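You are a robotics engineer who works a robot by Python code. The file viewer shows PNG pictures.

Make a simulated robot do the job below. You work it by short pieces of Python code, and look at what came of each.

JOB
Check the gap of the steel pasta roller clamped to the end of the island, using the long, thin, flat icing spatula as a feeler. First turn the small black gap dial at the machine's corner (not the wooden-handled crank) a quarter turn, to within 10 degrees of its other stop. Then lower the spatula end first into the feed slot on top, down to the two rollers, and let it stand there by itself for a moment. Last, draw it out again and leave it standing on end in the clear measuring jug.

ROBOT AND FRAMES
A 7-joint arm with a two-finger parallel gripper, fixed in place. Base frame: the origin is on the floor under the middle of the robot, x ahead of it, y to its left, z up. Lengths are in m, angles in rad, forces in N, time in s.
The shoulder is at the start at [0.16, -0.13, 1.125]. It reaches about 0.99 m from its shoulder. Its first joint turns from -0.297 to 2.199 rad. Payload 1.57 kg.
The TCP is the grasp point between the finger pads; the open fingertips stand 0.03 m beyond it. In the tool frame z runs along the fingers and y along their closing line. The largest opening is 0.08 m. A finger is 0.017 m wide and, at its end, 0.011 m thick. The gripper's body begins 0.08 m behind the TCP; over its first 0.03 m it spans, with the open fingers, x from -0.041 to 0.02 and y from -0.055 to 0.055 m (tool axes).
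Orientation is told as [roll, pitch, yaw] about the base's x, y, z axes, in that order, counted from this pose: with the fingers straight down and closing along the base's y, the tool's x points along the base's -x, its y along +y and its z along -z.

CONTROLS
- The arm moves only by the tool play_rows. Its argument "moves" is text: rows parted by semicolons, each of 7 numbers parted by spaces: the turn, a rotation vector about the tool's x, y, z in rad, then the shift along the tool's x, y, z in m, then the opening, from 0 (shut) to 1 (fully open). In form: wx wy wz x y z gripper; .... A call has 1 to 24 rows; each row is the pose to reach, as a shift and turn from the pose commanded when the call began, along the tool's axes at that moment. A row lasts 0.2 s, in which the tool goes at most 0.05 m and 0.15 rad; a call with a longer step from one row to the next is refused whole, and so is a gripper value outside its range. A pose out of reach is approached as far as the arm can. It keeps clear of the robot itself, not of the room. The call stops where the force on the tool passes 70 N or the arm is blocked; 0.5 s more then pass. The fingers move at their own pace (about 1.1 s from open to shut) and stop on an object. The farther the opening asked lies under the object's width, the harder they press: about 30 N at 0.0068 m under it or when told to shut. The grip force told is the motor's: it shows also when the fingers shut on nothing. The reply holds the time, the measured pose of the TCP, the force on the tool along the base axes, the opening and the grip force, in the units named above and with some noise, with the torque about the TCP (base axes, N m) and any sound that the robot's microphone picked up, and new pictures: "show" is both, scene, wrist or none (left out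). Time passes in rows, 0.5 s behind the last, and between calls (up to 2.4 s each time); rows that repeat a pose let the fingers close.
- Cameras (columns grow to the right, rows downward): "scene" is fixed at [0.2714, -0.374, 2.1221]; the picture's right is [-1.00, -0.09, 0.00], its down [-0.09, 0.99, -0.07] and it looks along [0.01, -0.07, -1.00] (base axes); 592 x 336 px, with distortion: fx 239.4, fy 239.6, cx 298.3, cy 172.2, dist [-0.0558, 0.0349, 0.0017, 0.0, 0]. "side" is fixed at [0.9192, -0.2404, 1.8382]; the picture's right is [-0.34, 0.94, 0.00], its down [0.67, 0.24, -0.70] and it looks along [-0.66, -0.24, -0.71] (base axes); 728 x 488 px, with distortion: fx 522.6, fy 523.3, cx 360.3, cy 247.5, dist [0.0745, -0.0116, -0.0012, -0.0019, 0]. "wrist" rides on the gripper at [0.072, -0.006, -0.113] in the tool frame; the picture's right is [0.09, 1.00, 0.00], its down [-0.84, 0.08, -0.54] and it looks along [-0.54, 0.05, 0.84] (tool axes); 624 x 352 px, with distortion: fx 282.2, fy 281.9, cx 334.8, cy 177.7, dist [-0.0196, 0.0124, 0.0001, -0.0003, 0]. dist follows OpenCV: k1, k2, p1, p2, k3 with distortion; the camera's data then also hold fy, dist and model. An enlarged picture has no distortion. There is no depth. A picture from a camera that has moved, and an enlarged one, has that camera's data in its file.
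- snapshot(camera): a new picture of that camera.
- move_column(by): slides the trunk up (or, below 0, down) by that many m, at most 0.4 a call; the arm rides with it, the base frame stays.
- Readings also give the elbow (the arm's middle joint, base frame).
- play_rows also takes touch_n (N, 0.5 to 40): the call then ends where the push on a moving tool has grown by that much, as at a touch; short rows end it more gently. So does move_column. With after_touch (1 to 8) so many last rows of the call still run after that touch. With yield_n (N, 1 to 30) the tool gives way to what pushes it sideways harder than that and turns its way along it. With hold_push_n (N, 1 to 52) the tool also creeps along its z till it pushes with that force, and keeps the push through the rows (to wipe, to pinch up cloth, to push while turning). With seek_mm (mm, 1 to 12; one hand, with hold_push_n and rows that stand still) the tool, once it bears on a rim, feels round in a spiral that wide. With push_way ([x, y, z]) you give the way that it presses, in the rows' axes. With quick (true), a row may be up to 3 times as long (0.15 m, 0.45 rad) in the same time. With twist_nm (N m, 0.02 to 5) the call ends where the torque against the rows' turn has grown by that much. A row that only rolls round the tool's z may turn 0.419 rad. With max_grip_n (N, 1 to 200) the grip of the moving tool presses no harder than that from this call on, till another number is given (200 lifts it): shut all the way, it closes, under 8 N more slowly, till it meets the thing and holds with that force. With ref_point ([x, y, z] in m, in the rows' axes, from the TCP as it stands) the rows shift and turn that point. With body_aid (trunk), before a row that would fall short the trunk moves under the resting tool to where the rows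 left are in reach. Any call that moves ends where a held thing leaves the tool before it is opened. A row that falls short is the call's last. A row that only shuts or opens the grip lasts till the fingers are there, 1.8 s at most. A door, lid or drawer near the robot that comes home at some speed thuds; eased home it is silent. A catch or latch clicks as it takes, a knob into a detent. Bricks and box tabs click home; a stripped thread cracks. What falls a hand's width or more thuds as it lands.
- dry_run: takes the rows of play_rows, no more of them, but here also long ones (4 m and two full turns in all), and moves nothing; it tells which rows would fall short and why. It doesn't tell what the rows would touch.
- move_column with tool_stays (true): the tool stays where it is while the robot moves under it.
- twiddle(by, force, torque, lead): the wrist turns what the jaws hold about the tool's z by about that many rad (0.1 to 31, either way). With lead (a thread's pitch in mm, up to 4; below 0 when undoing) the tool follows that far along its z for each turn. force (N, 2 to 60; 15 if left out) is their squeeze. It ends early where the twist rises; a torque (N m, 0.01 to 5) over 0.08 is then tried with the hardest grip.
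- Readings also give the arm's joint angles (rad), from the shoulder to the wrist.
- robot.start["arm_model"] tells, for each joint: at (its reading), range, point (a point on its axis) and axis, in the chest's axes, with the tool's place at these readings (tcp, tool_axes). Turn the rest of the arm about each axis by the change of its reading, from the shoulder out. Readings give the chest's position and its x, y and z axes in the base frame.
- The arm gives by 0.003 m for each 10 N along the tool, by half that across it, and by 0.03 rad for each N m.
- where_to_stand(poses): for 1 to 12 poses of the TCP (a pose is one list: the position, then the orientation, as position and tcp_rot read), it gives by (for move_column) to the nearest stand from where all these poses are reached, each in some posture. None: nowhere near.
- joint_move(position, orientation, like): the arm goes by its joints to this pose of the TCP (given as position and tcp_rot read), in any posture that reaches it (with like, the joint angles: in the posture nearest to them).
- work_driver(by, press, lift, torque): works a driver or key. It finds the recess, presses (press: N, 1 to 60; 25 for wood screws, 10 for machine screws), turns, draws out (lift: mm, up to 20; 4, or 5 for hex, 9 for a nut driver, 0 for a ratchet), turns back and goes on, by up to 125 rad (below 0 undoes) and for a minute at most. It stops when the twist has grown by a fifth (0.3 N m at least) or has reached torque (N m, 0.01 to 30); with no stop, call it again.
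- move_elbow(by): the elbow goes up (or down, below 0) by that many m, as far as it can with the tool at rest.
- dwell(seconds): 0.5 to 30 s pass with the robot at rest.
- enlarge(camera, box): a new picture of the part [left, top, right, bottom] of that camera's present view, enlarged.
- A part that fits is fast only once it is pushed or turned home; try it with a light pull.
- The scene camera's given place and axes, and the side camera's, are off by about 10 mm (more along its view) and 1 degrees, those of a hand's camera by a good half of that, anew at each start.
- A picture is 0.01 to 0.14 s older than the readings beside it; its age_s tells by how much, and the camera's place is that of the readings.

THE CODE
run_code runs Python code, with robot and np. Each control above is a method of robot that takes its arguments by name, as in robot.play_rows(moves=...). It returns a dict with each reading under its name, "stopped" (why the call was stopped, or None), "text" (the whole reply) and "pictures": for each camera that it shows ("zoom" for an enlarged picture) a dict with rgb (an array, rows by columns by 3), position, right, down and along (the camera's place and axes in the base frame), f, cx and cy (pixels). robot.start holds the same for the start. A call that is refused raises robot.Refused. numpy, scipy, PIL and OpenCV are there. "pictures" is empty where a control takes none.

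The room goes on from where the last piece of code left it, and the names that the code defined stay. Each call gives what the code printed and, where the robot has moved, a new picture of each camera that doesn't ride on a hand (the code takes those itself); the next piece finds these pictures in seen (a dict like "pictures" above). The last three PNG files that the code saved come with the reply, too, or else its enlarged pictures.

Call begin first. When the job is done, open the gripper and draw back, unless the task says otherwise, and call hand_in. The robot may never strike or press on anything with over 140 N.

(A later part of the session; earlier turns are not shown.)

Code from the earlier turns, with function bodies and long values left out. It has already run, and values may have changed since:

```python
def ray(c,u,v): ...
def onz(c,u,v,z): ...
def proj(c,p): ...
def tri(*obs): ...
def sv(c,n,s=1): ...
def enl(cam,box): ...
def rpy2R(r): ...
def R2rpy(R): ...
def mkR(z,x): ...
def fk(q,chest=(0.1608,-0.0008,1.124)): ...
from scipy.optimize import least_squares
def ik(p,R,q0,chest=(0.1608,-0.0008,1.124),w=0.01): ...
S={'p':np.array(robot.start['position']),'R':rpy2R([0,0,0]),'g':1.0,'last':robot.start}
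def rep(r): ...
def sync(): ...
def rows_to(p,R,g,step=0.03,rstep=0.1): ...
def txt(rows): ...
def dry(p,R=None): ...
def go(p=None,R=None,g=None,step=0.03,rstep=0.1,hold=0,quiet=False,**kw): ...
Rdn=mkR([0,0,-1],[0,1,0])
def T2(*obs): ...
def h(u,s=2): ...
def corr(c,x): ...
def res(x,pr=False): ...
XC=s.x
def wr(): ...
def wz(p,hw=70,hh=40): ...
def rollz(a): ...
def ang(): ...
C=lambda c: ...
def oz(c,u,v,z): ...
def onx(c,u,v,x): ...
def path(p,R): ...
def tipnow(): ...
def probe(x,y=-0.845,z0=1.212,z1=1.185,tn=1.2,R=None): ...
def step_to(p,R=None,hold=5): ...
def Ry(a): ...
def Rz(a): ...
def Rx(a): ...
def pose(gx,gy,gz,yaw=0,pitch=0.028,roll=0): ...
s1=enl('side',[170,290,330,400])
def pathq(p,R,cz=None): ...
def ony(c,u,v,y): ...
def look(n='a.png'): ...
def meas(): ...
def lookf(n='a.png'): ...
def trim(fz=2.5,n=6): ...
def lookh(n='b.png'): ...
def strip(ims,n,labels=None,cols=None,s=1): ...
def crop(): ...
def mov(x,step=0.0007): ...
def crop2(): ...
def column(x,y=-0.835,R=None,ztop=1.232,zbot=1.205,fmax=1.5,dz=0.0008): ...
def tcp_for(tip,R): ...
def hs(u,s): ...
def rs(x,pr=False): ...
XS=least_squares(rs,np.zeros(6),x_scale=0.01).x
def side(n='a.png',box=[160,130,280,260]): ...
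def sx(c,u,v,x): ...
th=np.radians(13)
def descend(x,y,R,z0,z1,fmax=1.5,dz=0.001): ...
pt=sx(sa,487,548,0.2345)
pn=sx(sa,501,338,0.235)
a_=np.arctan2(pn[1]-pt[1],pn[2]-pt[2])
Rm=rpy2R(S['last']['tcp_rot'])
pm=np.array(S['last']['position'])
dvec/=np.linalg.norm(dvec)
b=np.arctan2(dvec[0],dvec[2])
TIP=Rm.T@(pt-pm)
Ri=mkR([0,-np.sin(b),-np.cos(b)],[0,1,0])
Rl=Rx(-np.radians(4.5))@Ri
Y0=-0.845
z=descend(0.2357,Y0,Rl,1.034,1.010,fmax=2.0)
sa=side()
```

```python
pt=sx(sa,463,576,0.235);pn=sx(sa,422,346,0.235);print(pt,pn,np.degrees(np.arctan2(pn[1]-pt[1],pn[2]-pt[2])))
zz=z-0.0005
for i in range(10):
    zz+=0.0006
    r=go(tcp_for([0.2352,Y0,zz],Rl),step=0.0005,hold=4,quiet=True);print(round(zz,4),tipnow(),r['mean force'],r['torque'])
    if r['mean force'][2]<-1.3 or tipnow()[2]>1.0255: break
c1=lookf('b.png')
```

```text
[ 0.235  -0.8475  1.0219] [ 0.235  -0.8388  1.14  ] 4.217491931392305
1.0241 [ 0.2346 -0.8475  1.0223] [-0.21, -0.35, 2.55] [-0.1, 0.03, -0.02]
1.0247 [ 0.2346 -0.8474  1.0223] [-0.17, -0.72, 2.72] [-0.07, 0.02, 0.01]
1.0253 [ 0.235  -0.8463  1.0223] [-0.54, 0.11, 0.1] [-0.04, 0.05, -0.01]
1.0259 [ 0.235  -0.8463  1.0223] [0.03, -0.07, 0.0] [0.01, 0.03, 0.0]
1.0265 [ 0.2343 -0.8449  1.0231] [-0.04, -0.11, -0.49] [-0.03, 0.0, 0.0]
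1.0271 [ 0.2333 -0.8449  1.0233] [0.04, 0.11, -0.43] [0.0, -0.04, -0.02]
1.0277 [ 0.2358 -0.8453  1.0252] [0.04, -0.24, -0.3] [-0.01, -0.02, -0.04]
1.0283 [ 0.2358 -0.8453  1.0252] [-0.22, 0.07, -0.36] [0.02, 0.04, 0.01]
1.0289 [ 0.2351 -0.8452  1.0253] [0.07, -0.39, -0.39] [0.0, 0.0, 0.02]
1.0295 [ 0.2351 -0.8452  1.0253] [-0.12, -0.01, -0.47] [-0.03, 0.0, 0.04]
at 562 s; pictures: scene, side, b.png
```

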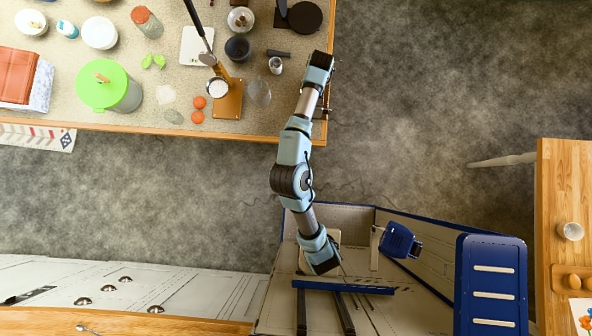

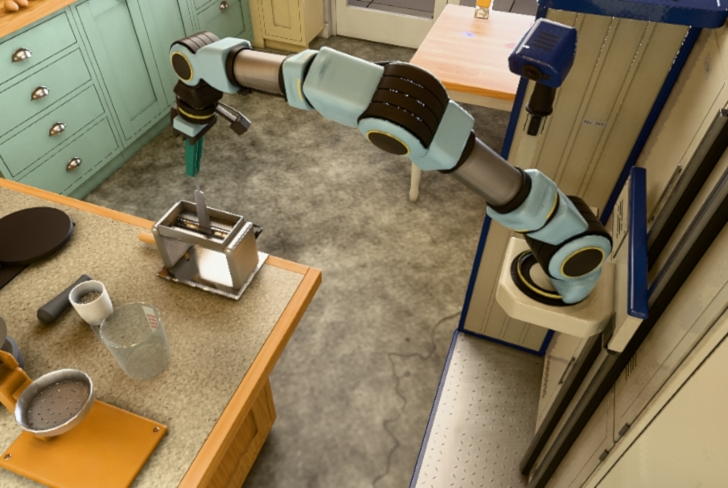

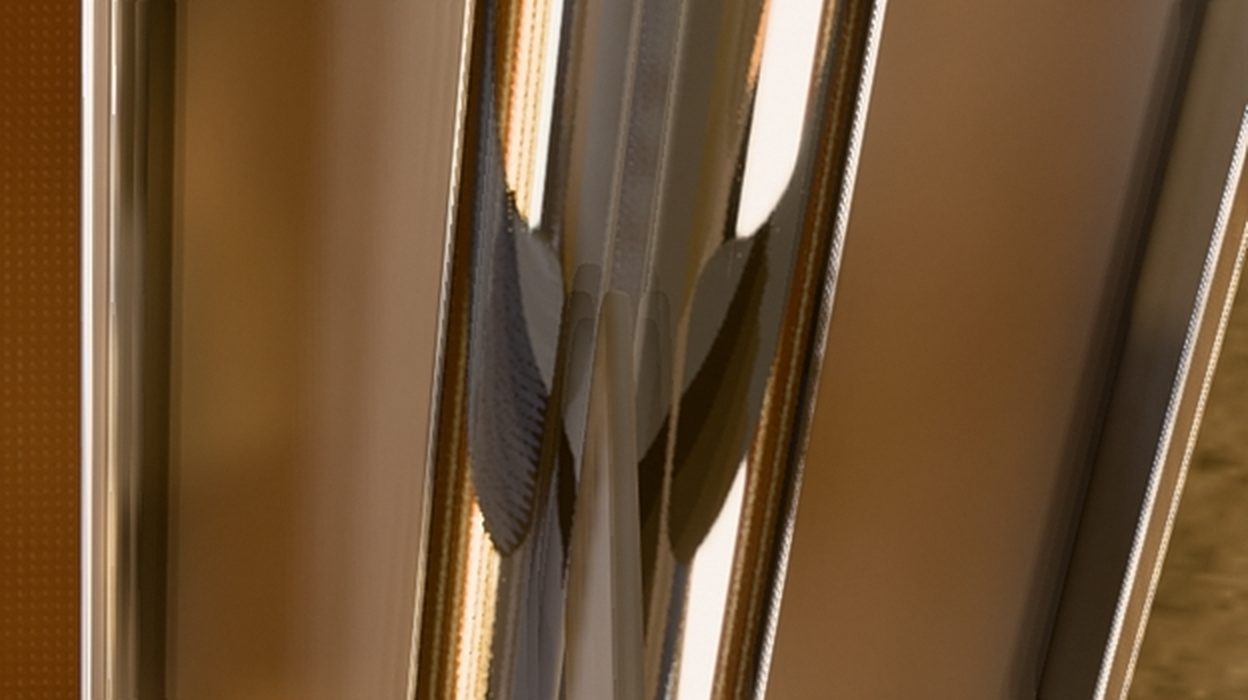

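```python
Rl=Rx(-np.radians(13))@Ri
Y0=-0.857
go(tcp_for([0.2355,-0.845,1.036],S['R']),step=0.004,quiet=True)
go(tcp_for([0.2355,Y0,1.036],Rl),Rl,step=0.005,rstep=0.04,quiet=True)
z=descend(0.2357,Y0,Rl,1.032,1.010,fmax=3.0)
for dy in (0.002,0.004,0.006,0.008):
    r=go(tcp_for([0.2352,Y0+dy,z],Rl),step=0.0005,hold=4,quiet=True);print(dy,tipnow(),r['mean force'],r['torque'])
sa=side();c1=corr(enl('wrist',[295,20,405,82]),XC);sv(c1,'b.png',2)
```

```text
z cmd 1.024 tip [ 0.2332 -0.8587  1.0245] [-0.53, 0.08, 6.49] [-0.14, 0.12, 0.04]
0.002 [ 0.2333 -0.8586  1.0248] [-0.16, -0.66, 4.29] [-0.27, 0.11, -0.02]
0.004 [ 0.234  -0.8598  1.0245] [-0.45, -1.79, 2.8] [-0.48, 0.05, -0.04]
0.006 [ 0.2334 -0.8553  1.0231] [-0.18, -1.53, 2.54] [-0.51, 0.07, -0.04]
0.008 [ 0.2335 -0.8538  1.0225] [0.12, -1.99, 1.55] [-0.46, -0.08, 0.02]
at 578 s; pictures: scene, side, a.png, b.png
```

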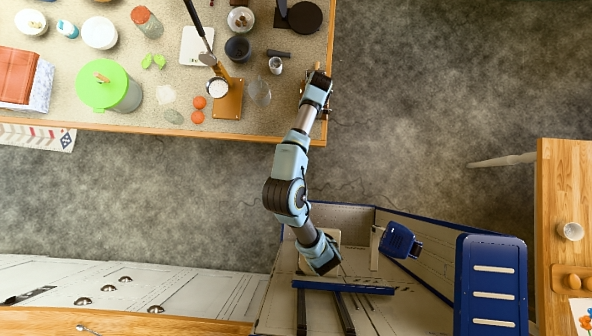

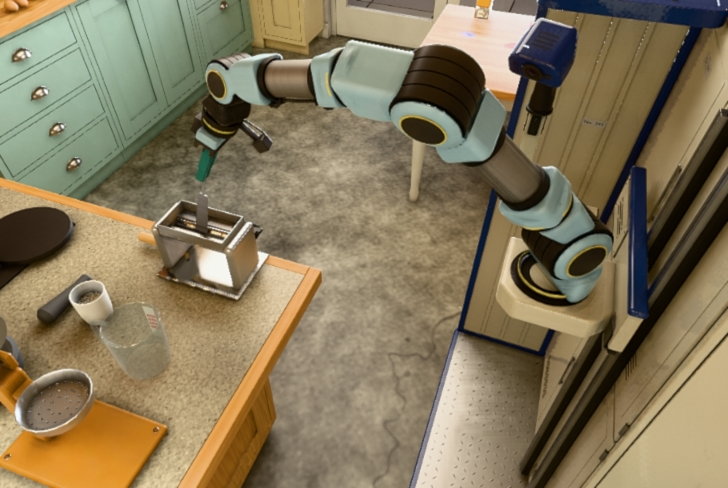

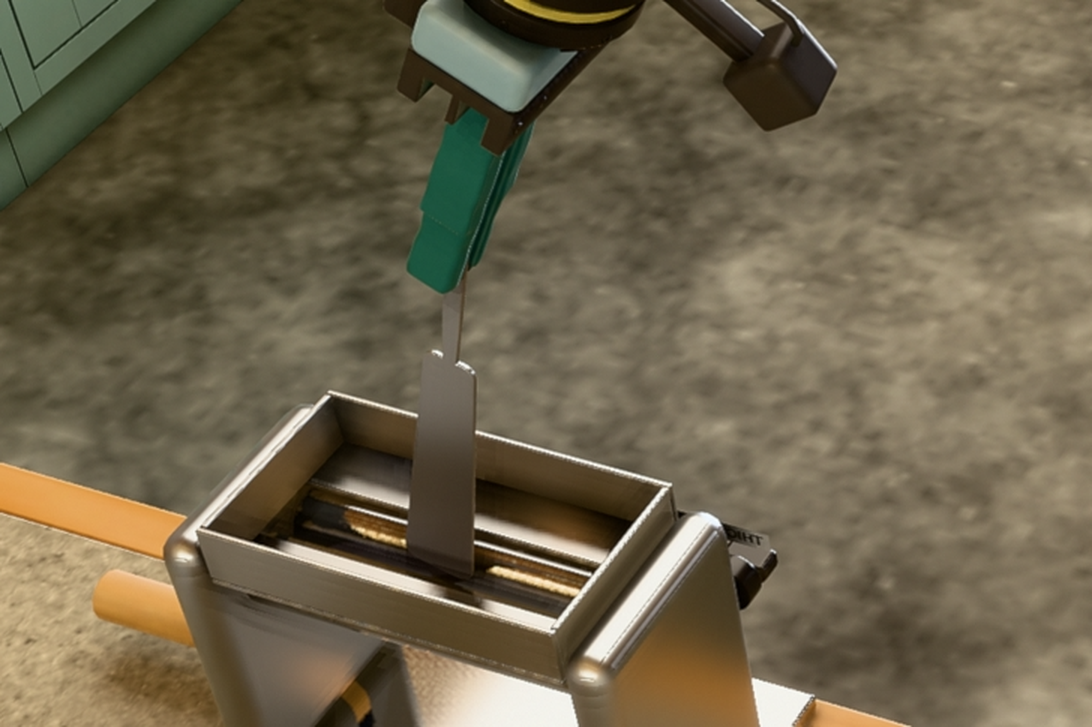

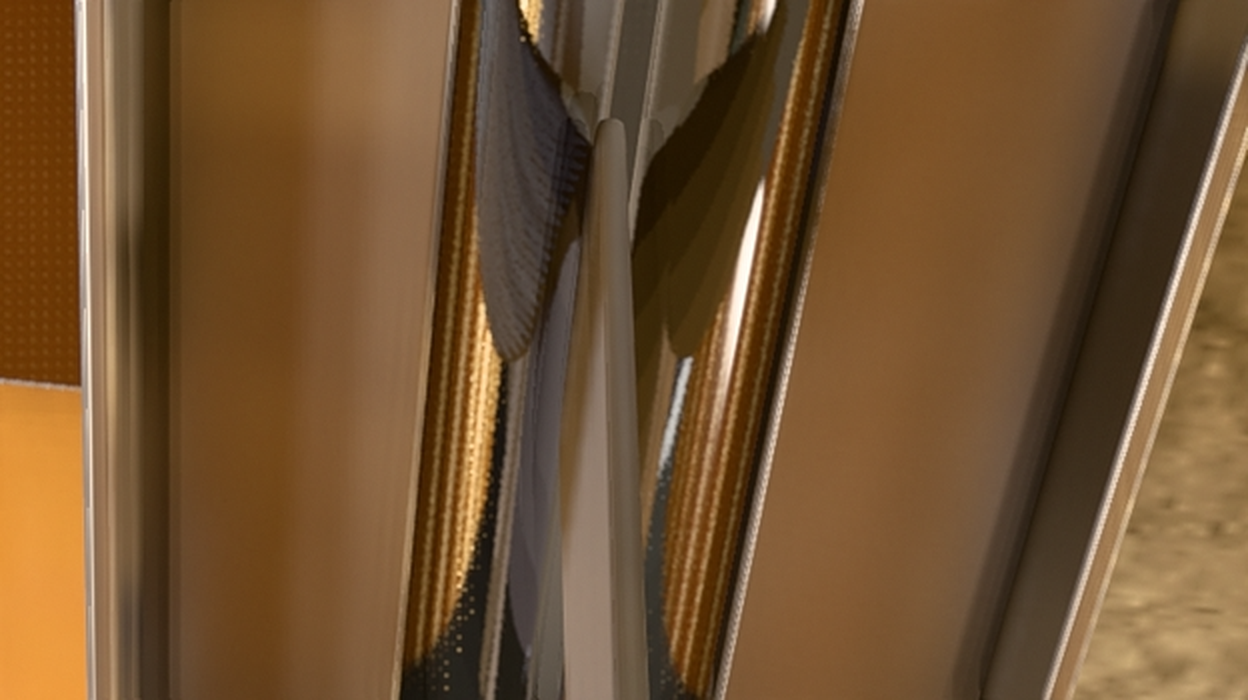

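```python
r=go(S['p']+[0,-0.003,0],step=0.0005,hold=4,quiet=True);print(tipnow(),r['mean force'],r['torque'])
for i in range(7):
    r=go(S['p']+[0,0,0.0006],step=0.0005,hold=4,quiet=True);print(tipnow(),r['mean force'],r['torque'])
    if r['mean force'][2]<-1.3 or tipnow()[2]>1.0255: break
```

```text
[ 0.2344 -0.8533  1.0228] [-0.02, -0.31, 3.28] [-0.17, 0.0, 0.0]
[ 0.2347 -0.8536  1.0229] [-0.37, -0.22, 3.2] [-0.16, 0.04, -0.02]
[ 0.2343 -0.8539  1.023 ] [-0.49, -0.85, 0.31] [-0.16, 0.09, -0.01]
[ 0.2348 -0.8538  1.0224] [-0.85, -1.03, -2.98] [-0.14, 0.15, -0.02]
at 584 s; pictures: scene, side
```

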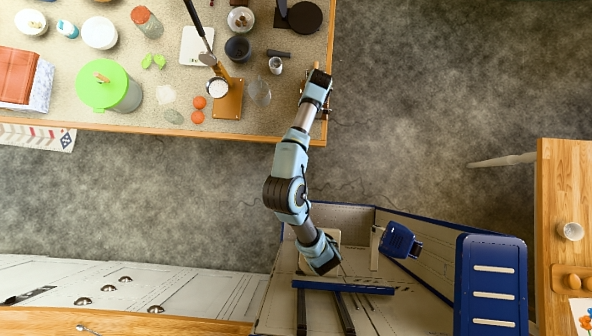

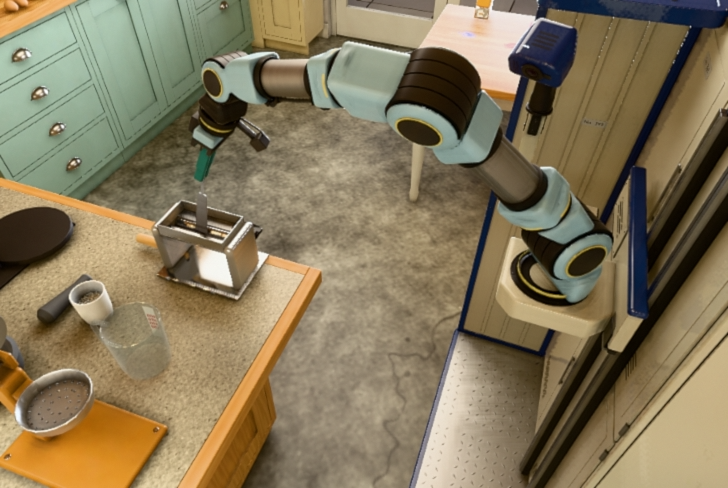

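```python
r=go(S['p']+[-0.0006,-0.0005,-0.0013],step=0.0005,hold=3,quiet=True);print(tipnow(),r['mean force'],r['torque'])
pt=sx(sa,440,571,0.235);pn=sx(sa,451,362,0.235);print(pt,pn,np.degrees(np.arctan2(pn[1]-pt[1],pn[2]-pt[2])))
tilt=np.arctan2(pn[1]-pt[1],pn[2]-pt[2])
Cn=pt+0.011*np.array([0,np.cos(tilt),-np.sin(tilt)])+[0,0,0.001];print('corner',Cn)
# commanded frame is offset from the measured one: rotate the commanded pose about the equally offset corner
off=S['p']-np.array(S['last']['position']);print(off)
def swing(a):
    global tilt
    Q=Rx(a);c=Cn+off
    r=go(c+Q@(S['p']-c),Q@S['R'],step=0.001,rstep=0.005,hold=3,quiet=True);tilt-=a
    F,T=r['mean force'],r['torque'];print(round(np.degrees(tilt),1),r['position'],F,T);return r
def fix(r,fz=2.5):
    F,T=r['mean force'],r['torque']
    d=np.array([np.clip(-T[1]/0.198*0.0012,-0.001,0.001),np.clip(F[1]*0.0008,-0.001,0.001),np.clip((F[2]-fz)*0.00025,-0.001,0.001)])
    if np.linalg.norm(d)>0.0004:
        r=go(S['p']+d,step=0.0005,hold=3,quiet=True);print('   fix',r['position'],r['mean force'],r['torque'])
    return r
for i in range(6):
    r=fix(swing(np.radians(1.5)))
sa=side();c1=corr(enl('wrist',[295,20,405,82]),XC);sv(c1,'b.png',2)
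```

```text
[ 0.2347 -0.8522  1.0224] [-0.12, -0.39, 1.77] [-0.17, 0.08, -0.03]
[ 0.235  -0.8581  1.0209] [ 0.235  -0.8275  1.1359] 14.899781840135187
corner [ 0.235  -0.8475  1.0191]
[0.0003 0.0001 0.002 ]
13.4 [0.2338, -0.8135, 1.2154] [-0.18, 0.36, 0.35] [0.07, 0.05, -0.02]
   fix [0.2342, -0.8128, 1.214] [-0.03, 0.17, 2.53] [-0.03, 0.09, -0.05]
11.9 [0.2337, -0.8169, 1.2152] [-0.23, 0.47, 3.43] [-0.02, -0.04, -0.01]
   fix [0.2336, -0.8165, 1.2151] [0.11, 0.57, 2.91] [-0.07, -0.04, -0.01]
10.4 [0.2349, -0.8221, 1.2165] [0.03, -0.88, 0.57] [-0.14, 0.01, -0.01]
   fix [0.233, -0.822, 1.2161] [0.61, -0.52, 2.77] [-0.13, -0.07, -0.03]
8.9 [0.2339, -0.827, 1.2156] [-0.01, -0.77, 2.71] [-0.13, 0.04, 0.02]
   fix [0.2339, -0.8274, 1.217] [0.16, 0.29, 3.63] [-0.02, -0.07, -0.02]
7.4 [0.2331, -0.8333, 1.2168] [0.58, 0.65, 3.46] [0.1, -0.09, 0.01]
   fix [0.2342, -0.8336, 1.2173] [0.03, 0.35, 3.26] [-0.02, 0.03, -0.01]
5.9 [0.2339, -0.8383, 1.2164] [-0.06, 0.0, 2.31] [0.0, 0.0, 0.03]
at 603 s; pictures: scene, side, a.png, b.png
```

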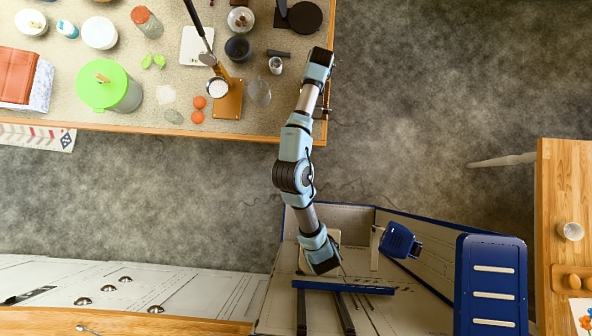

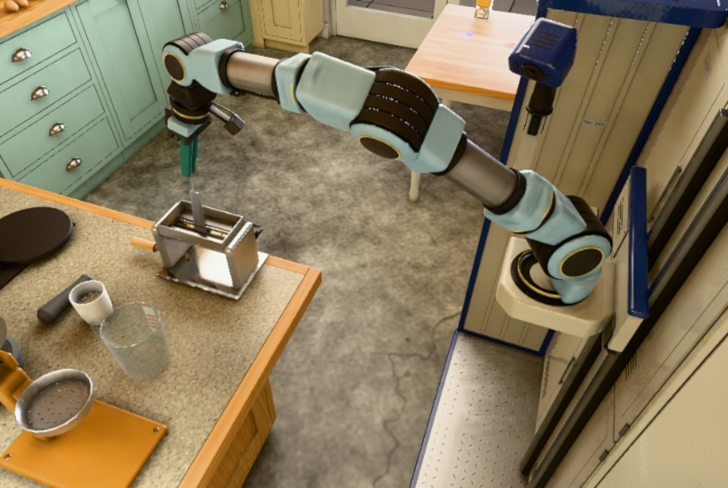

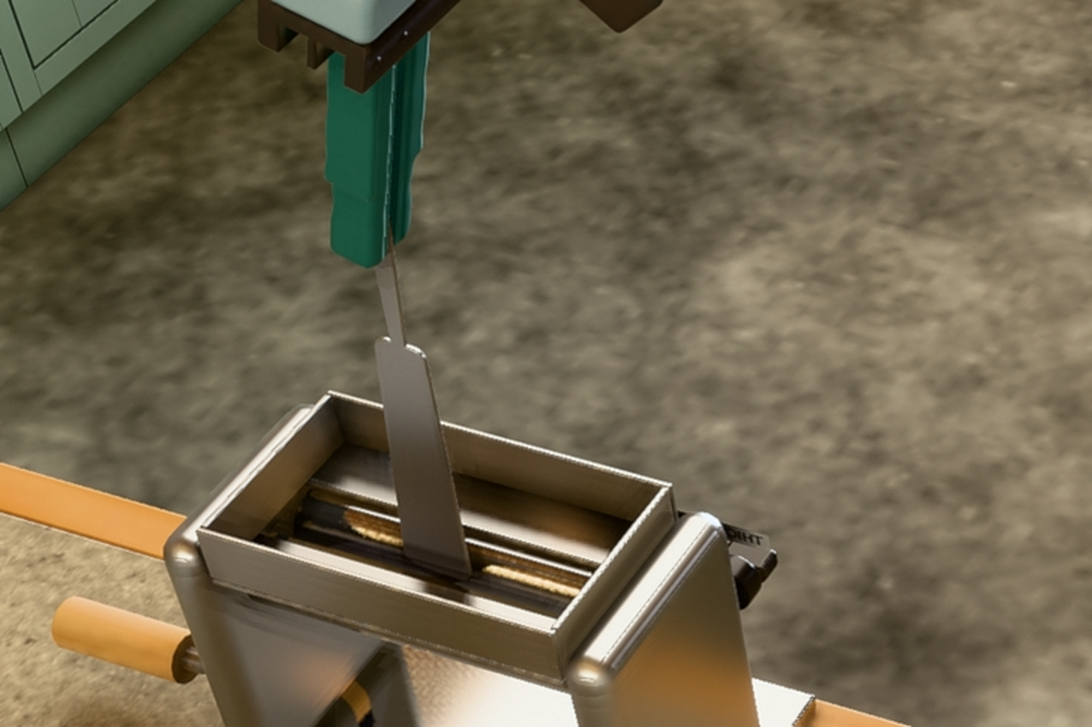

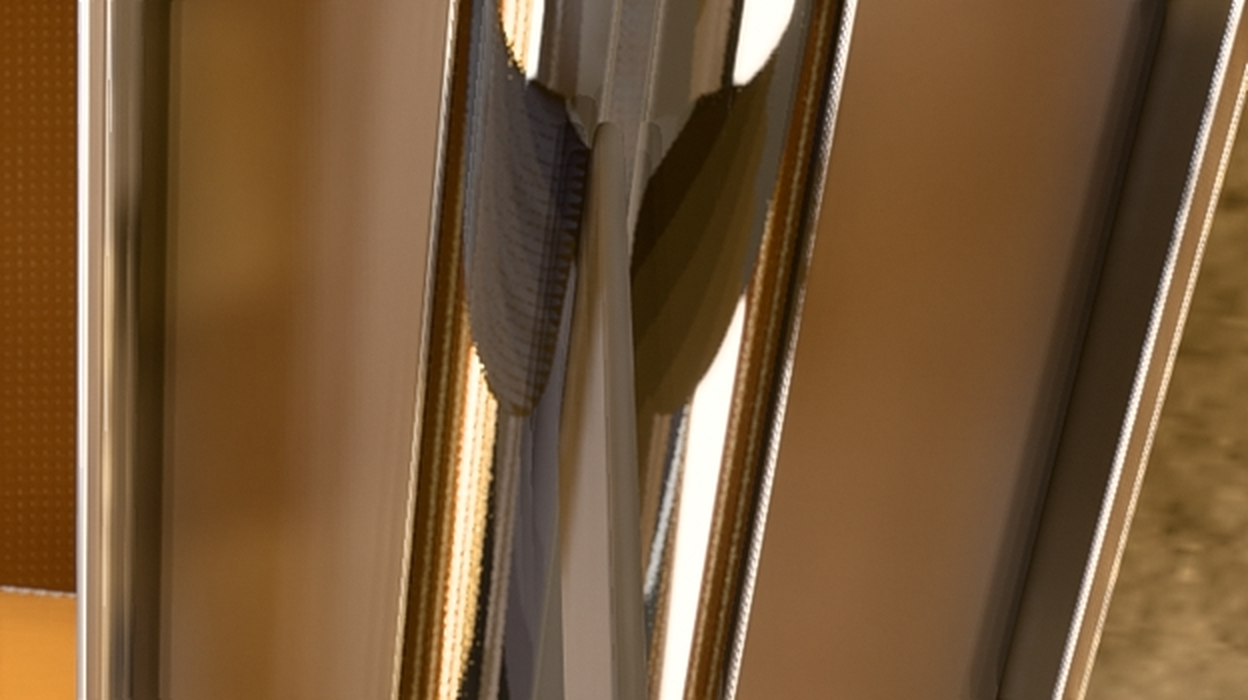

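```python
r=go(g=0.25,hold=3)
i1=crop();k1=enl('side',[160,130,280,260])
r=robot.dwell(seconds=1.0);S['last']=r
i2=crop();k2=enl('side',[160,130,280,260])
strip([i1,i2],'a.png',s=2);strip([k1['rgb'],k2['rgb']],'b.png')
```

```text
t 603.9 pos [0.234, -0.8396, 1.2149] rpy [-0.005, -0.29, -1.568] F [-0.3, 0.4, 0.2] T [0.03, -0.02, -0.01] w 0.0201 gf 0.1 stop None
  q [1.056, 0.836, -0.841, 1.089, 0.653, 1.162, -0.232] elb [0.2897, -0.4197, 1.4465] chest [0.1602, -0.0004, 1.194]
   {'mean force': [-0.03, 0.01, 0.52], "joints allow a turn about the tool's z of": [3.316, -3.142]}
at 606 s; pictures: scene, side, a.png, b.png
```

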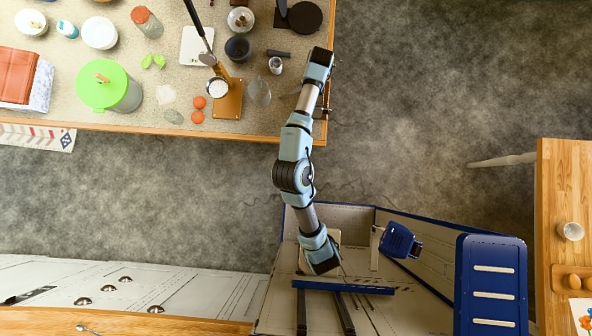

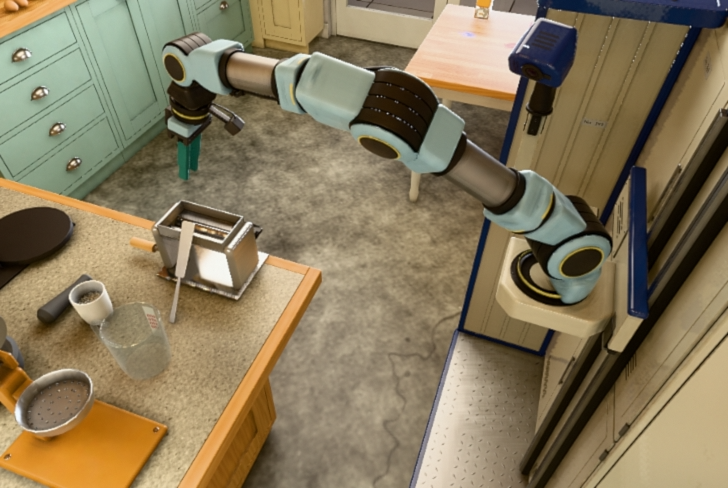

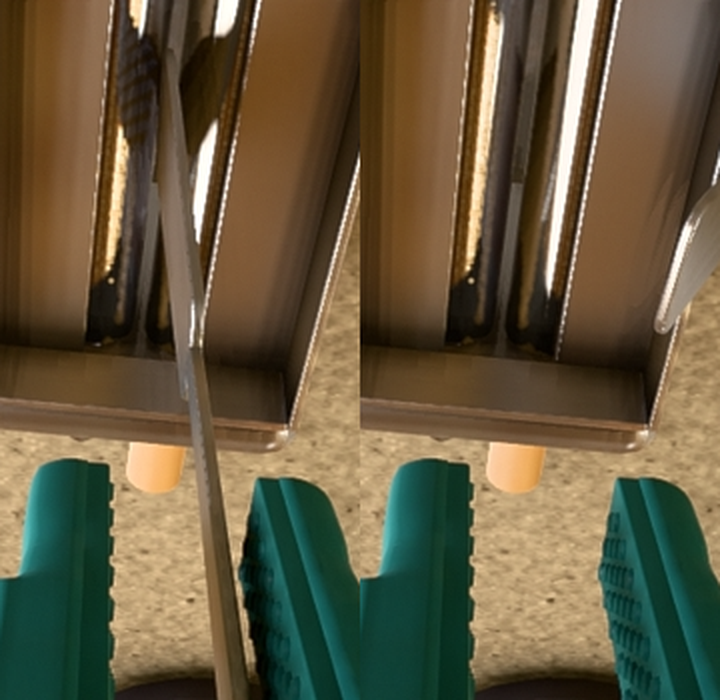

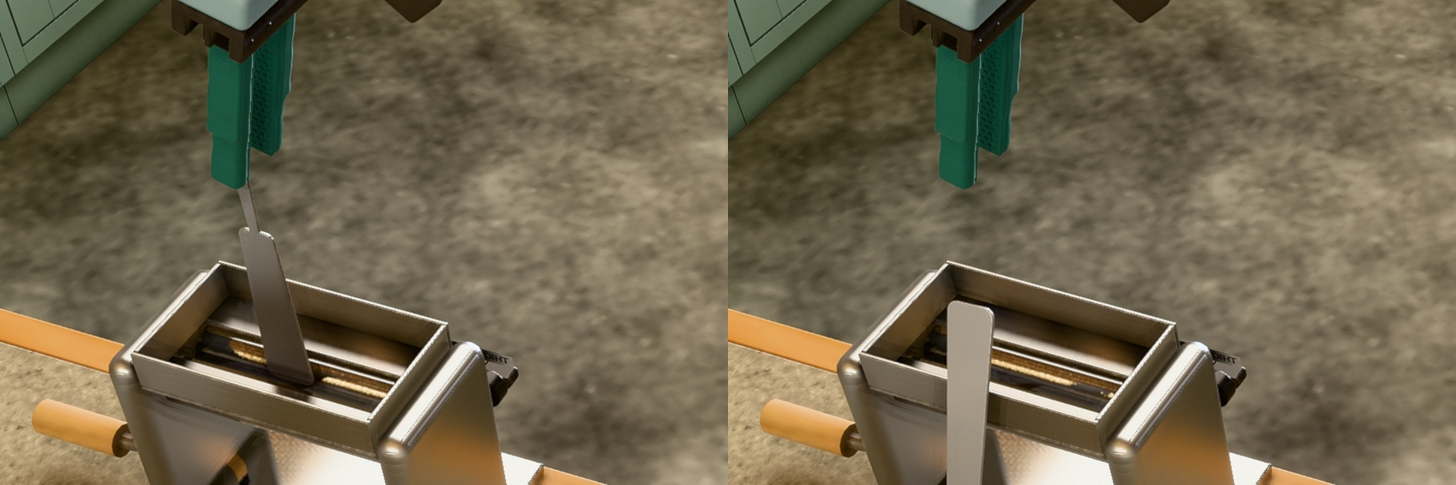

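```python
print(r['text'])
go(S['p']+[-0.04,0.03,0.04],g=1.0,step=0.015)
wa=wr();sv(wa,'a.png',2)
sb=corr(enl('side',[110,190,290,350]),XS);sv(sb,'b.png',1.5)
sc=enl('scene',[245,55,345,125]);sv(sc,'c.png',2)
```

```text
time: 605.3
position: [0.234, -0.8396, 1.2149]
tcp_rot: [-0.005, -0.29, -1.568]
ft_force: [-0.4, 0.3, -0.3]
mean force: [0.12, 0.07, -0.15]
torque: [0.02, -0.01, 0.0]
grip_width: 0.0201
grip_force: 0.1
joint angles: [1.056, 0.836, -0.841, 1.089, 0.653, 1.162, -0.232]
elbow: [0.2897, -0.4197, 1.4465]
trunk travel left (down, up): [-0.77, 0.02]
chest position: [0.1602, -0.0004, 1.194]
chest axes: [[1.0, 0.0, -0.0003], [0.0, 1.0, 0.0006], [0.0003, -0.0006, 1.0]]
t 607.7 pos [0.1946, -0.8091, 1.257] rpy [-0.005, -0.295, -1.57] F [0.4, 0.2, -0.3] T [0.02, 0.02, 0.01] w 0.0802 gf 0.1 stop None
  q [1.059, 0.721, -0.864, 1.187, 0.613, 1.171, -0.3] elb [0.2747, -0.3923, 1.4816] chest [0.1601, -0.0003, 1.194]
   {"joints allow a turn about the tool's z of": [3.491, -2.967]}
at 608 s; pictures: scene, side, a.png, b.png, c.png
```

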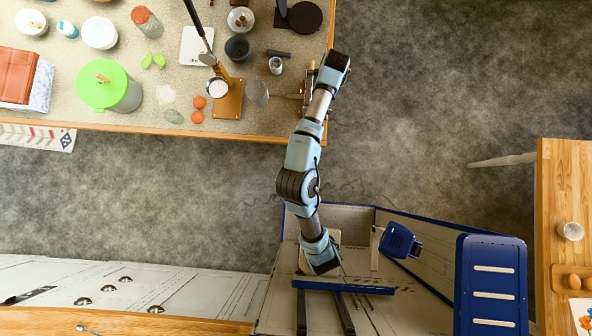

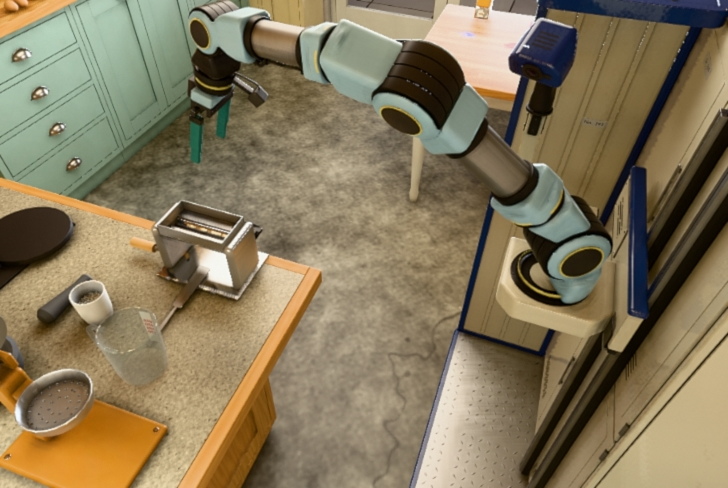

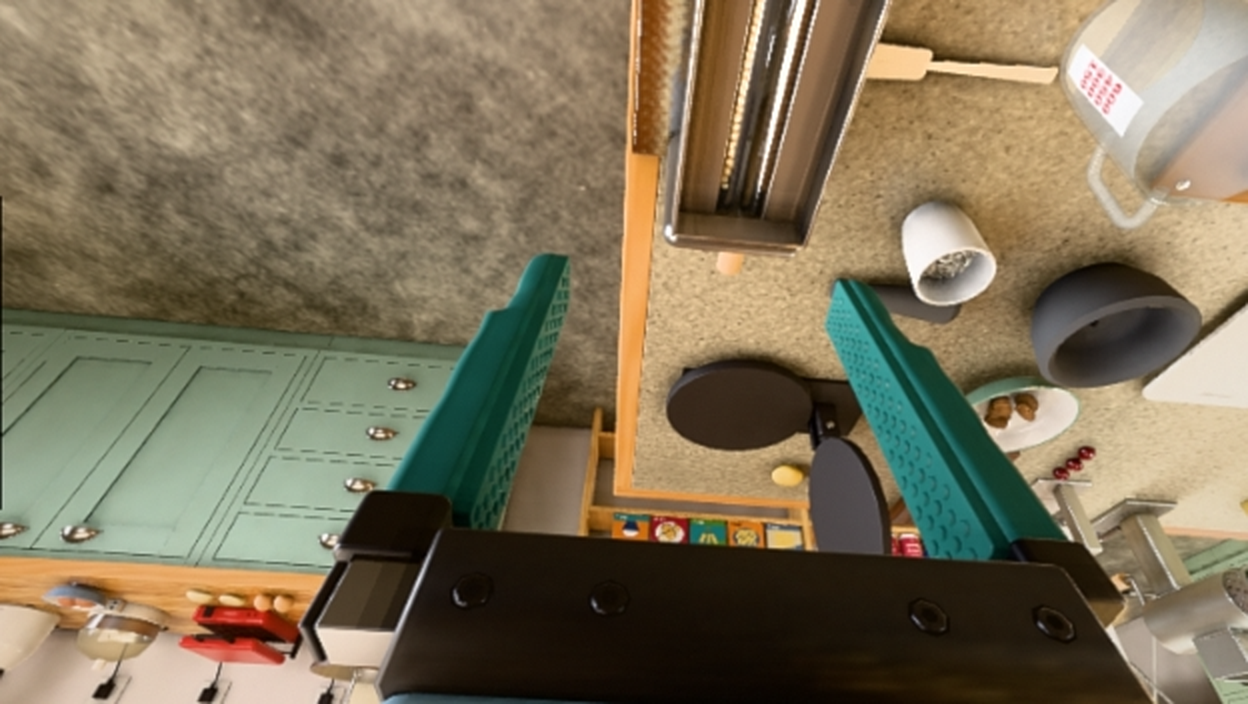

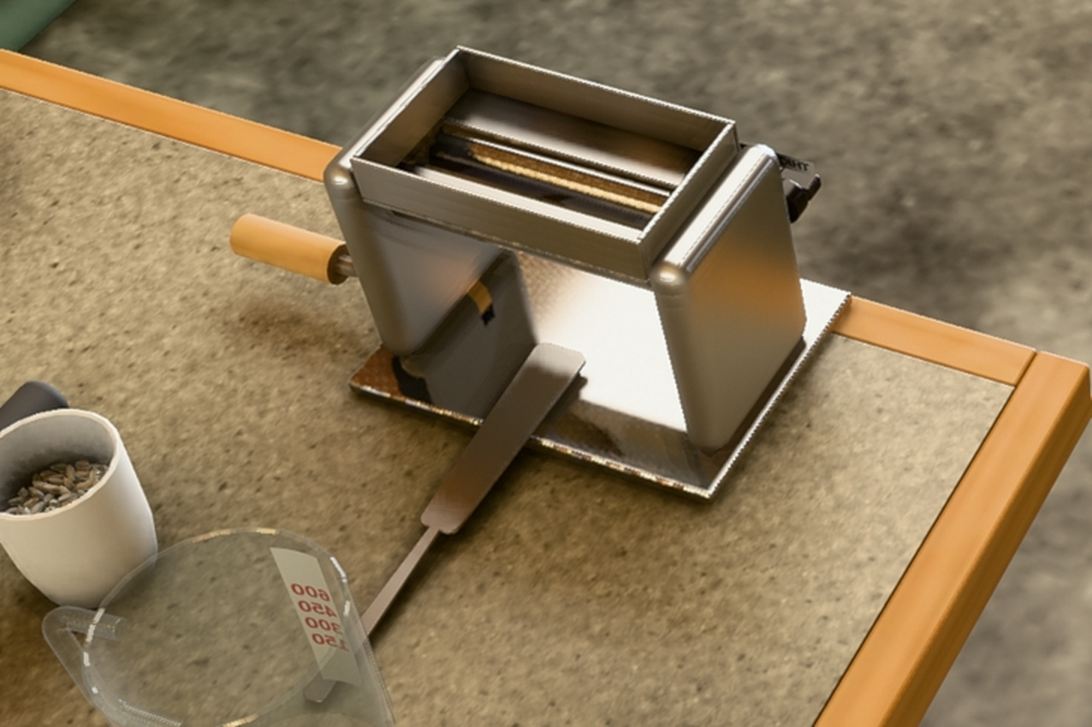

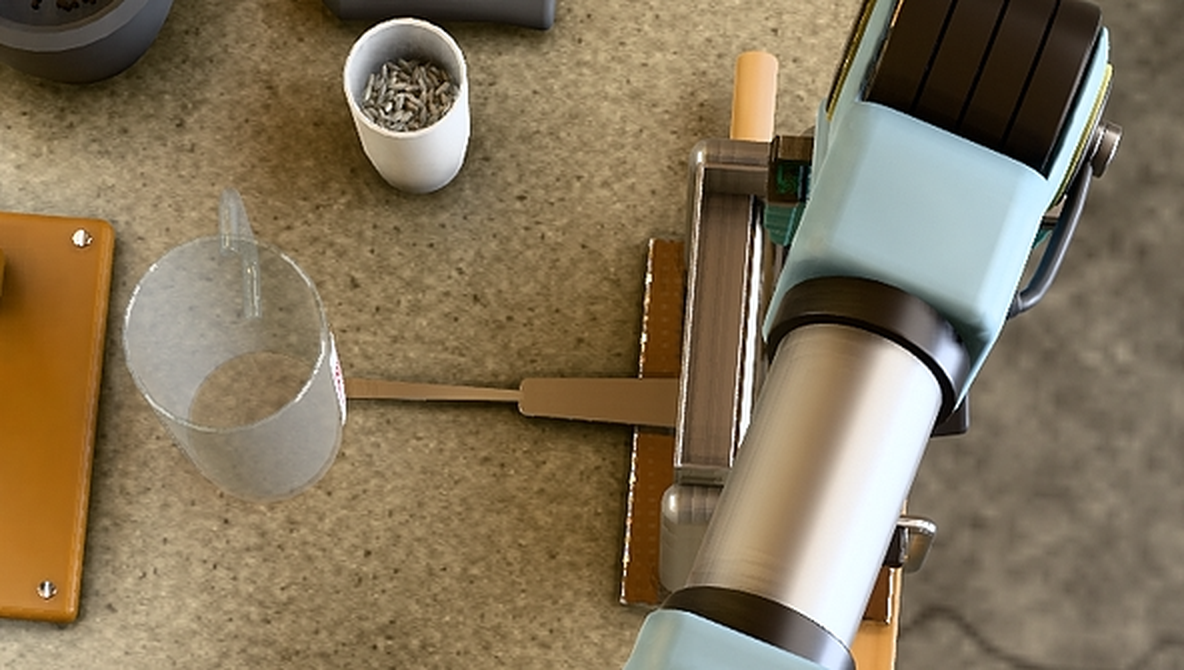

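```python
c=corr(s1,XS)
Pt=np.array([0.3975,-0.5877,0.9639])
for uv in((1043,92),(990,186),(1000,57),(920,150)):
    print(Rdn.T@(sx(c,*uv,0.395)-Pt))
Rp0=mkR([0,0,-1],[-1,0,0])
dry([0.39,-0.80,1.16],Rp0)
go([0.36,-0.78,1.22],Rp0,step=0.025,g=0.4,quiet=True)
go([0.395,-0.83,1.13],Rp0,step=0.02)
w17=wr();sv(w17,'a.png',2)
```

```text
[ 0.0971 -0.0025 -0.1545]
[ 0.0801 -0.0025 -0.1068]
[ 0.0854 -0.0025 -0.1635]
[ 0.0599 -0.0025 -0.1132]
every row is in reach
t 613.0 pos [0.3925, -0.8302, 1.1268] rpy [0.004, 0.007, 0.0] F [0.2, 0.6, 0.4] T [0.01, -0.01, 0.0] w 0.0317 gf 0.1 stop None
  q [1.134, 1.147, -0.483, 0.508, 0.431, 1.543, -1.361] elb [0.3025, -0.4838, 1.3327] chest [0.1601, -0.0008, 1.1953]
   {"joints allow a turn about the tool's z of": [4.363, -1.745]}
at 613 s; pictures: scene, side, a.png
```

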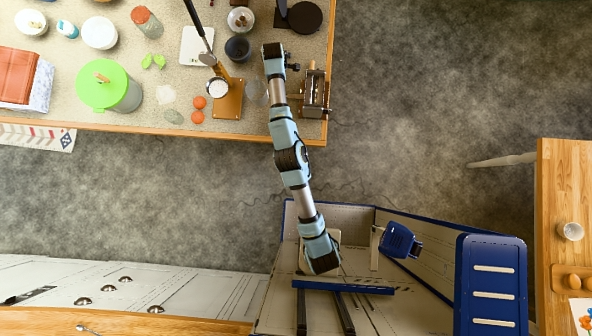

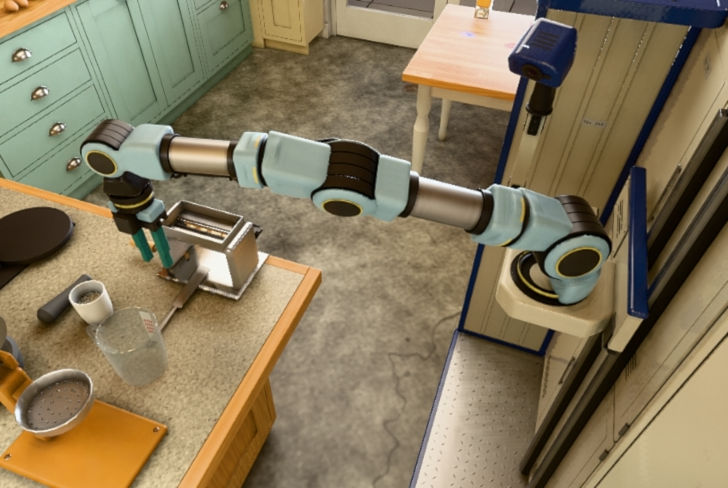

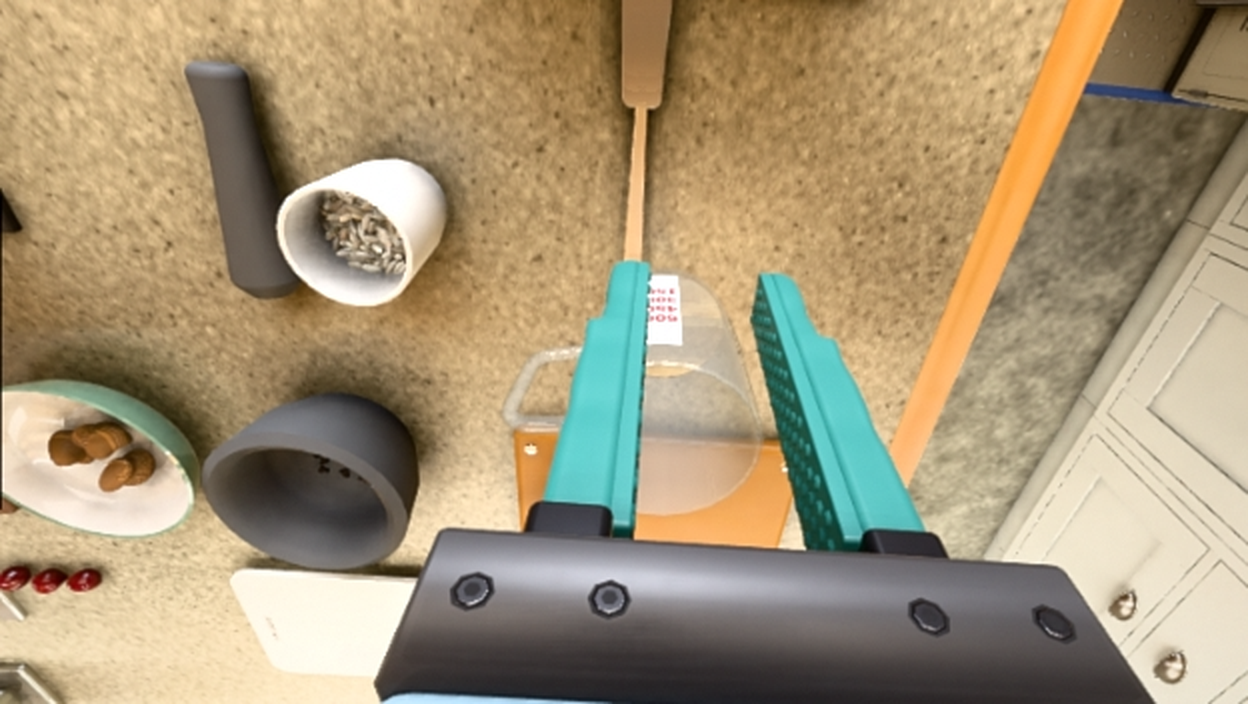

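```python
N_=oz(w17,641,108,0.915);M_=oz(w17,633,255,0.913);B_=oz(w17,647,2,0.917);print(N_,M_,B_)
u_=(M_-B_);u_/=np.linalg.norm(u_);yawp=np.arctan2(u_[1],u_[0]);print(np.degrees(yawp))
print('side',[onz(sb,hs(u,1.5),hs(v,1.5),z) for u,v,z in((562,350,0.919),(433,530,0.915),(315,698,0.912))])
# jug rim: fit a horizontal circle to rim points in the side and wrist views
rimS=[(230,531),(150,557),(100,610),(88,680),(300,543),(340,575),(352,620)]
rimW=[(680,364),(730,385),(758,430),(752,475),(715,506),(660,514)]
def fr(x):
    out=[]
    for u,v in rimS: p=onz(sb,hs(u,1.5),hs(v,1.5),x[2]);out.append(np.hypot(p[0]-x[0],p[1]-x[1])-x[3])
    for u,v in rimW: p=oz(w17,u,v,x[2]);out.append(np.hypot(p[0]-x[0],p[1]-x[1])-x[3])
    return out
s=least_squares(fr,[0.51,-0.84,1.03,0.045]);JUG=s.x;print(JUG,np.round(s.fun,4))
```

```text
[ 0.3728 -0.8584  0.915 ] [ 0.4613 -0.8579  0.913 ] [ 0.3221 -0.8585  0.917 ]
0.24852236161609698
side [array([ 0.2485, -0.864 ,  0.919 ]), array([ 0.3697, -0.8605,  0.915 ]), array([ 0.4692, -0.8563,  0.912 ])]
[ 0.5147 -0.832   1.0338  0.0507] [ 0.0002  0.0019 -0.0003 -0.0012 -0.002  -0.0005  0.0024  0.0008 -0.0004
 -0.0018  0.0003  0.0012 -0.0006]
at 613 s; pictures: none, as the robot has not moved
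```

```python
Rp0=Rz(np.radians(0.8))@mkR([0,0,-1],[-1,0,0])
go([0.402,-0.858,1.06],Rp0,step=0.015,g=0.33,quiet=True)
go([0.402,-0.858,0.96],Rp0,step=0.006,touch_n=3)
a=wz([0.402,-0.858,0.912],120,68);sv(a,'a.png',2)
k5=enl('side',[110,200,250,370]);sv(k5,'b.png',1.5)
```

```text
OFF 0.02429176815301832 time: 614.2
position: [0.3981, -0.8468, 1.0812]
tcp_rot: [0.008, 0.004, 0.008]
ft_force: [0.0, 0.1, 0.8]
torque: [0.0, -0.01, 0.03]
grip_width: 0.0269
grip_force: 0.0
joint angles: [1.192, 1.33, -0.552, 0.236, 0.534, 1.614, -1.325]
elbow: [0.2901, -0.5074, 1.2595]
out of reach, approached as far as the arm can: row 5 (row 5: the arm is stretched; short by 0.014 m and 0.0 rad)
joints allow a turn about the tool's z of: [4.363, -1.571]
trunk travel left (down, up): [-0.77, 0.02]
chest position: [0.1606, -0.0009, 1.1955]
chest axes: [[1.0, 0.0, -0.0004], [0.0, 1.0, 0.0007], [0.0004, -0.0007, 1.0]]
t 619.5 pos [0.4028, -0.8567, 0.9585] rpy [-0.005, 0.001, 0.018] F [0.1, -0.6, -0.4] T [0.01, 0.04, -0.01] w 0.0269 gf 0.1 stop None
  q [1.199, 1.501, -0.513, 0.211, 0.515, 1.452, -1.321] elb [0.2899, -0.514, 1.1939] chest [0.1601, -0.0008, 1.1961]
   {"joints allow a turn about the tool's z of": [0.0, 0.0]}
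at 620 s; pictures: scene, side, a.png, b.png
```

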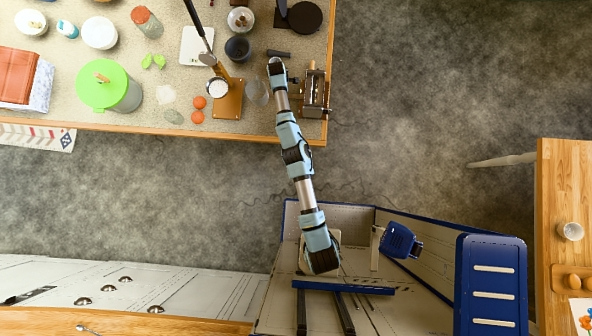

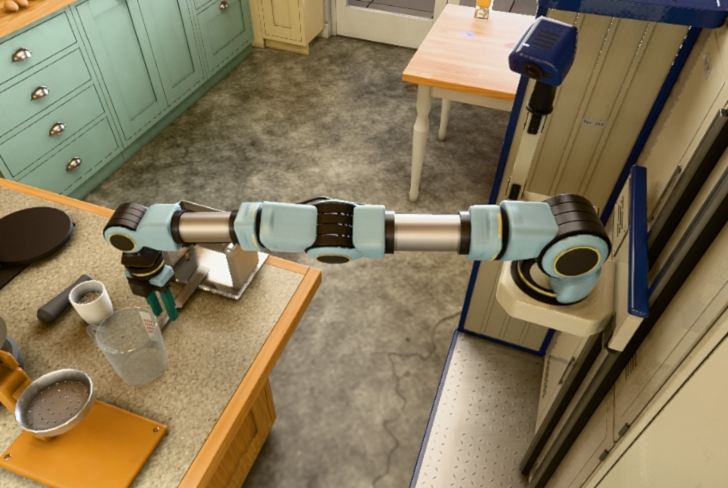

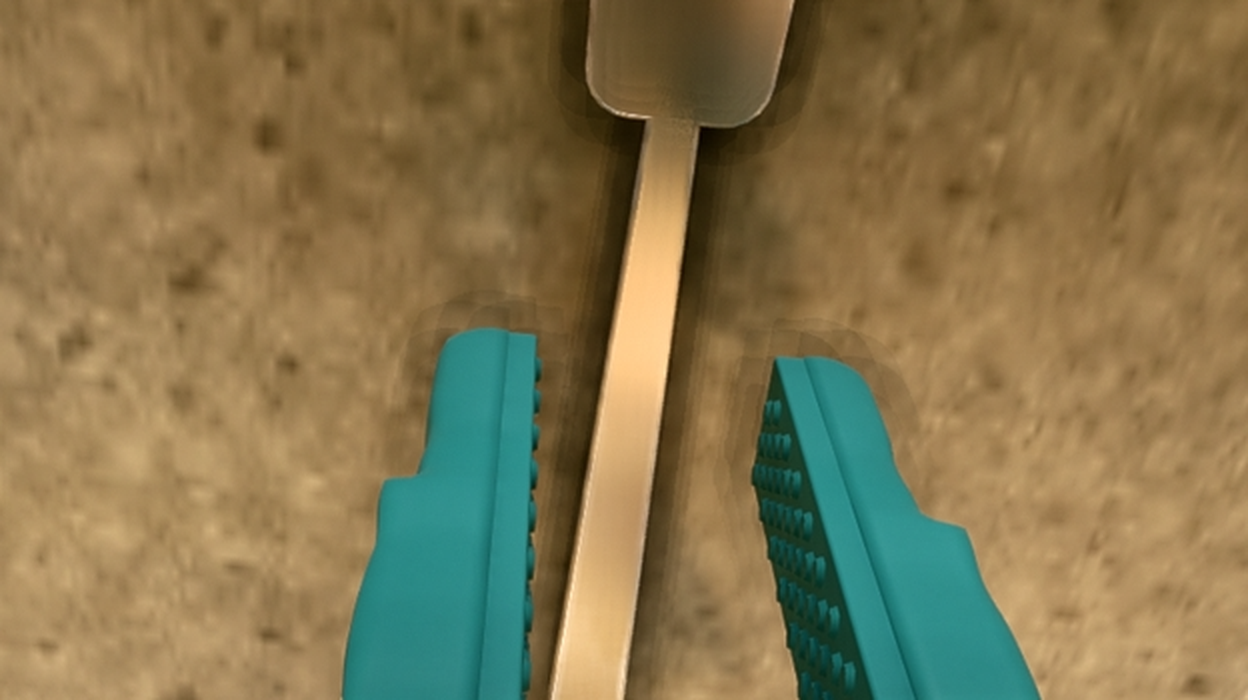

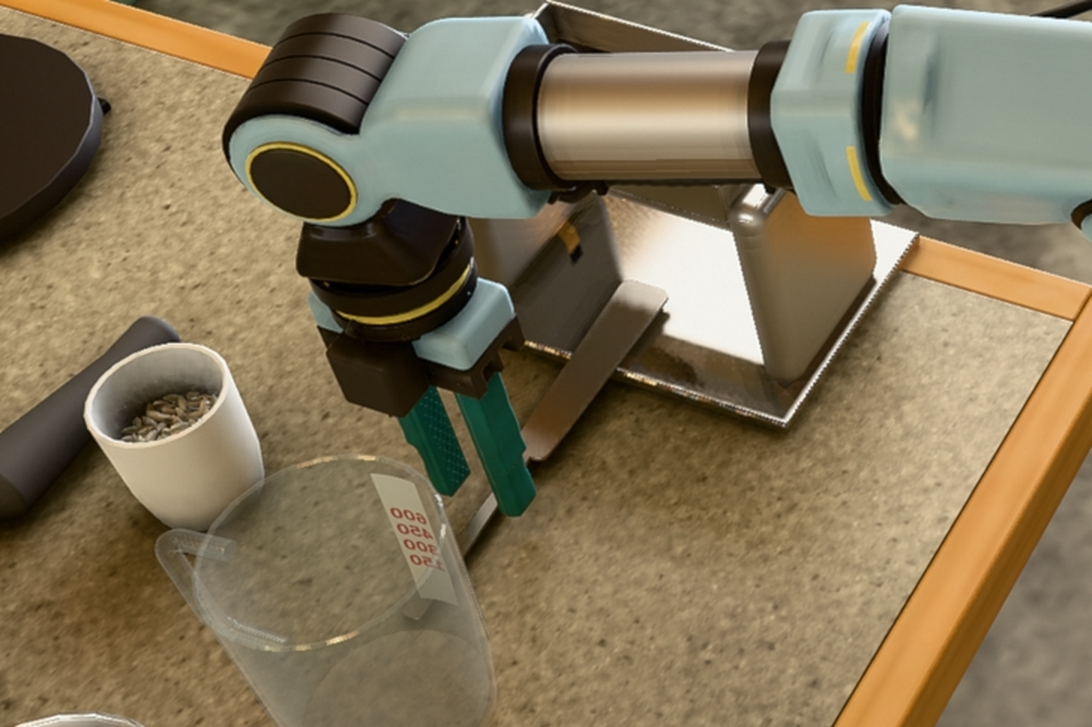

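```python
print(oz(a,636,345,0.914),oz(a,590,690,0.913))
dry([0.402,-0.858,0.938],Rp0)
r=go([0.402,-0.858,0.932],Rp0,step=0.0015,touch_n=2.5)
r=go(S['p']+[0,0,0.0003],hold=3)
```

```text
[ 0.4    -0.8571  0.914 ] [ 0.4558 -0.8565  0.913 ]
would fall short: row 1 (row 1: the arm is stretched; short by 0.011 m and 0.0 rad; no clear posture reaches the last pose from here; it does with the tool turned by [-0.524, -0.017, 0.0] rad about the base axes; with body_aid the robot looks for a place from which the rows are in reach)
OFF 0.013672234638126968 time: 623.8
position: [0.4002, -0.8568, 0.9455]
tcp_rot: [-0.007, -0.001, 0.019]
ft_force: [-0.5, 0.0, 0.6]
torque: [0.0, -0.02, 0.0]
grip_width: 0.0269
grip_force: 0.0
joint angles: [1.173, 1.592, -1.319, 0.169, 1.325, 1.501, -1.354]
elbow: [0.2797, -0.5149, 1.1832]
out of reach, approached as far as the arm can: row 10 (row 10: the arm is stretched; short by 0.003 m and 0.0 rad)
joints allow a turn about the tool's z of: [4.363, -1.571]
trunk travel left (down, up): [-0.777, 0.013]
chest position: [0.1605, -0.0017, 1.201]
chest axes: [[1.0, 0.0001, -0.0004], [-0.0001, 1.0, 0.0008], [0.0004, -0.0008, 1.0]]
t 625.0 pos [0.4001, -0.8564, 0.9456] rpy [-0.004, 0.0, 0.016] F [0.3, 0.2, 1.0] T [-0.03, -0.02, 0.04] w 0.0269 gf 0.1 stop None
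  q [1.127, 1.564, -1.243, 0.274, 1.253, 1.484, -1.407] elb [0.2981, -0.5097, 1.1893] chest [0.1597, -0.0019, 1.1982]
   {'mean force': [0.1, -0.06, -0.26], "joints allow a turn about the tool's z of": [4.363, -1.571]}
at 625 s; pictures: scene, side
```

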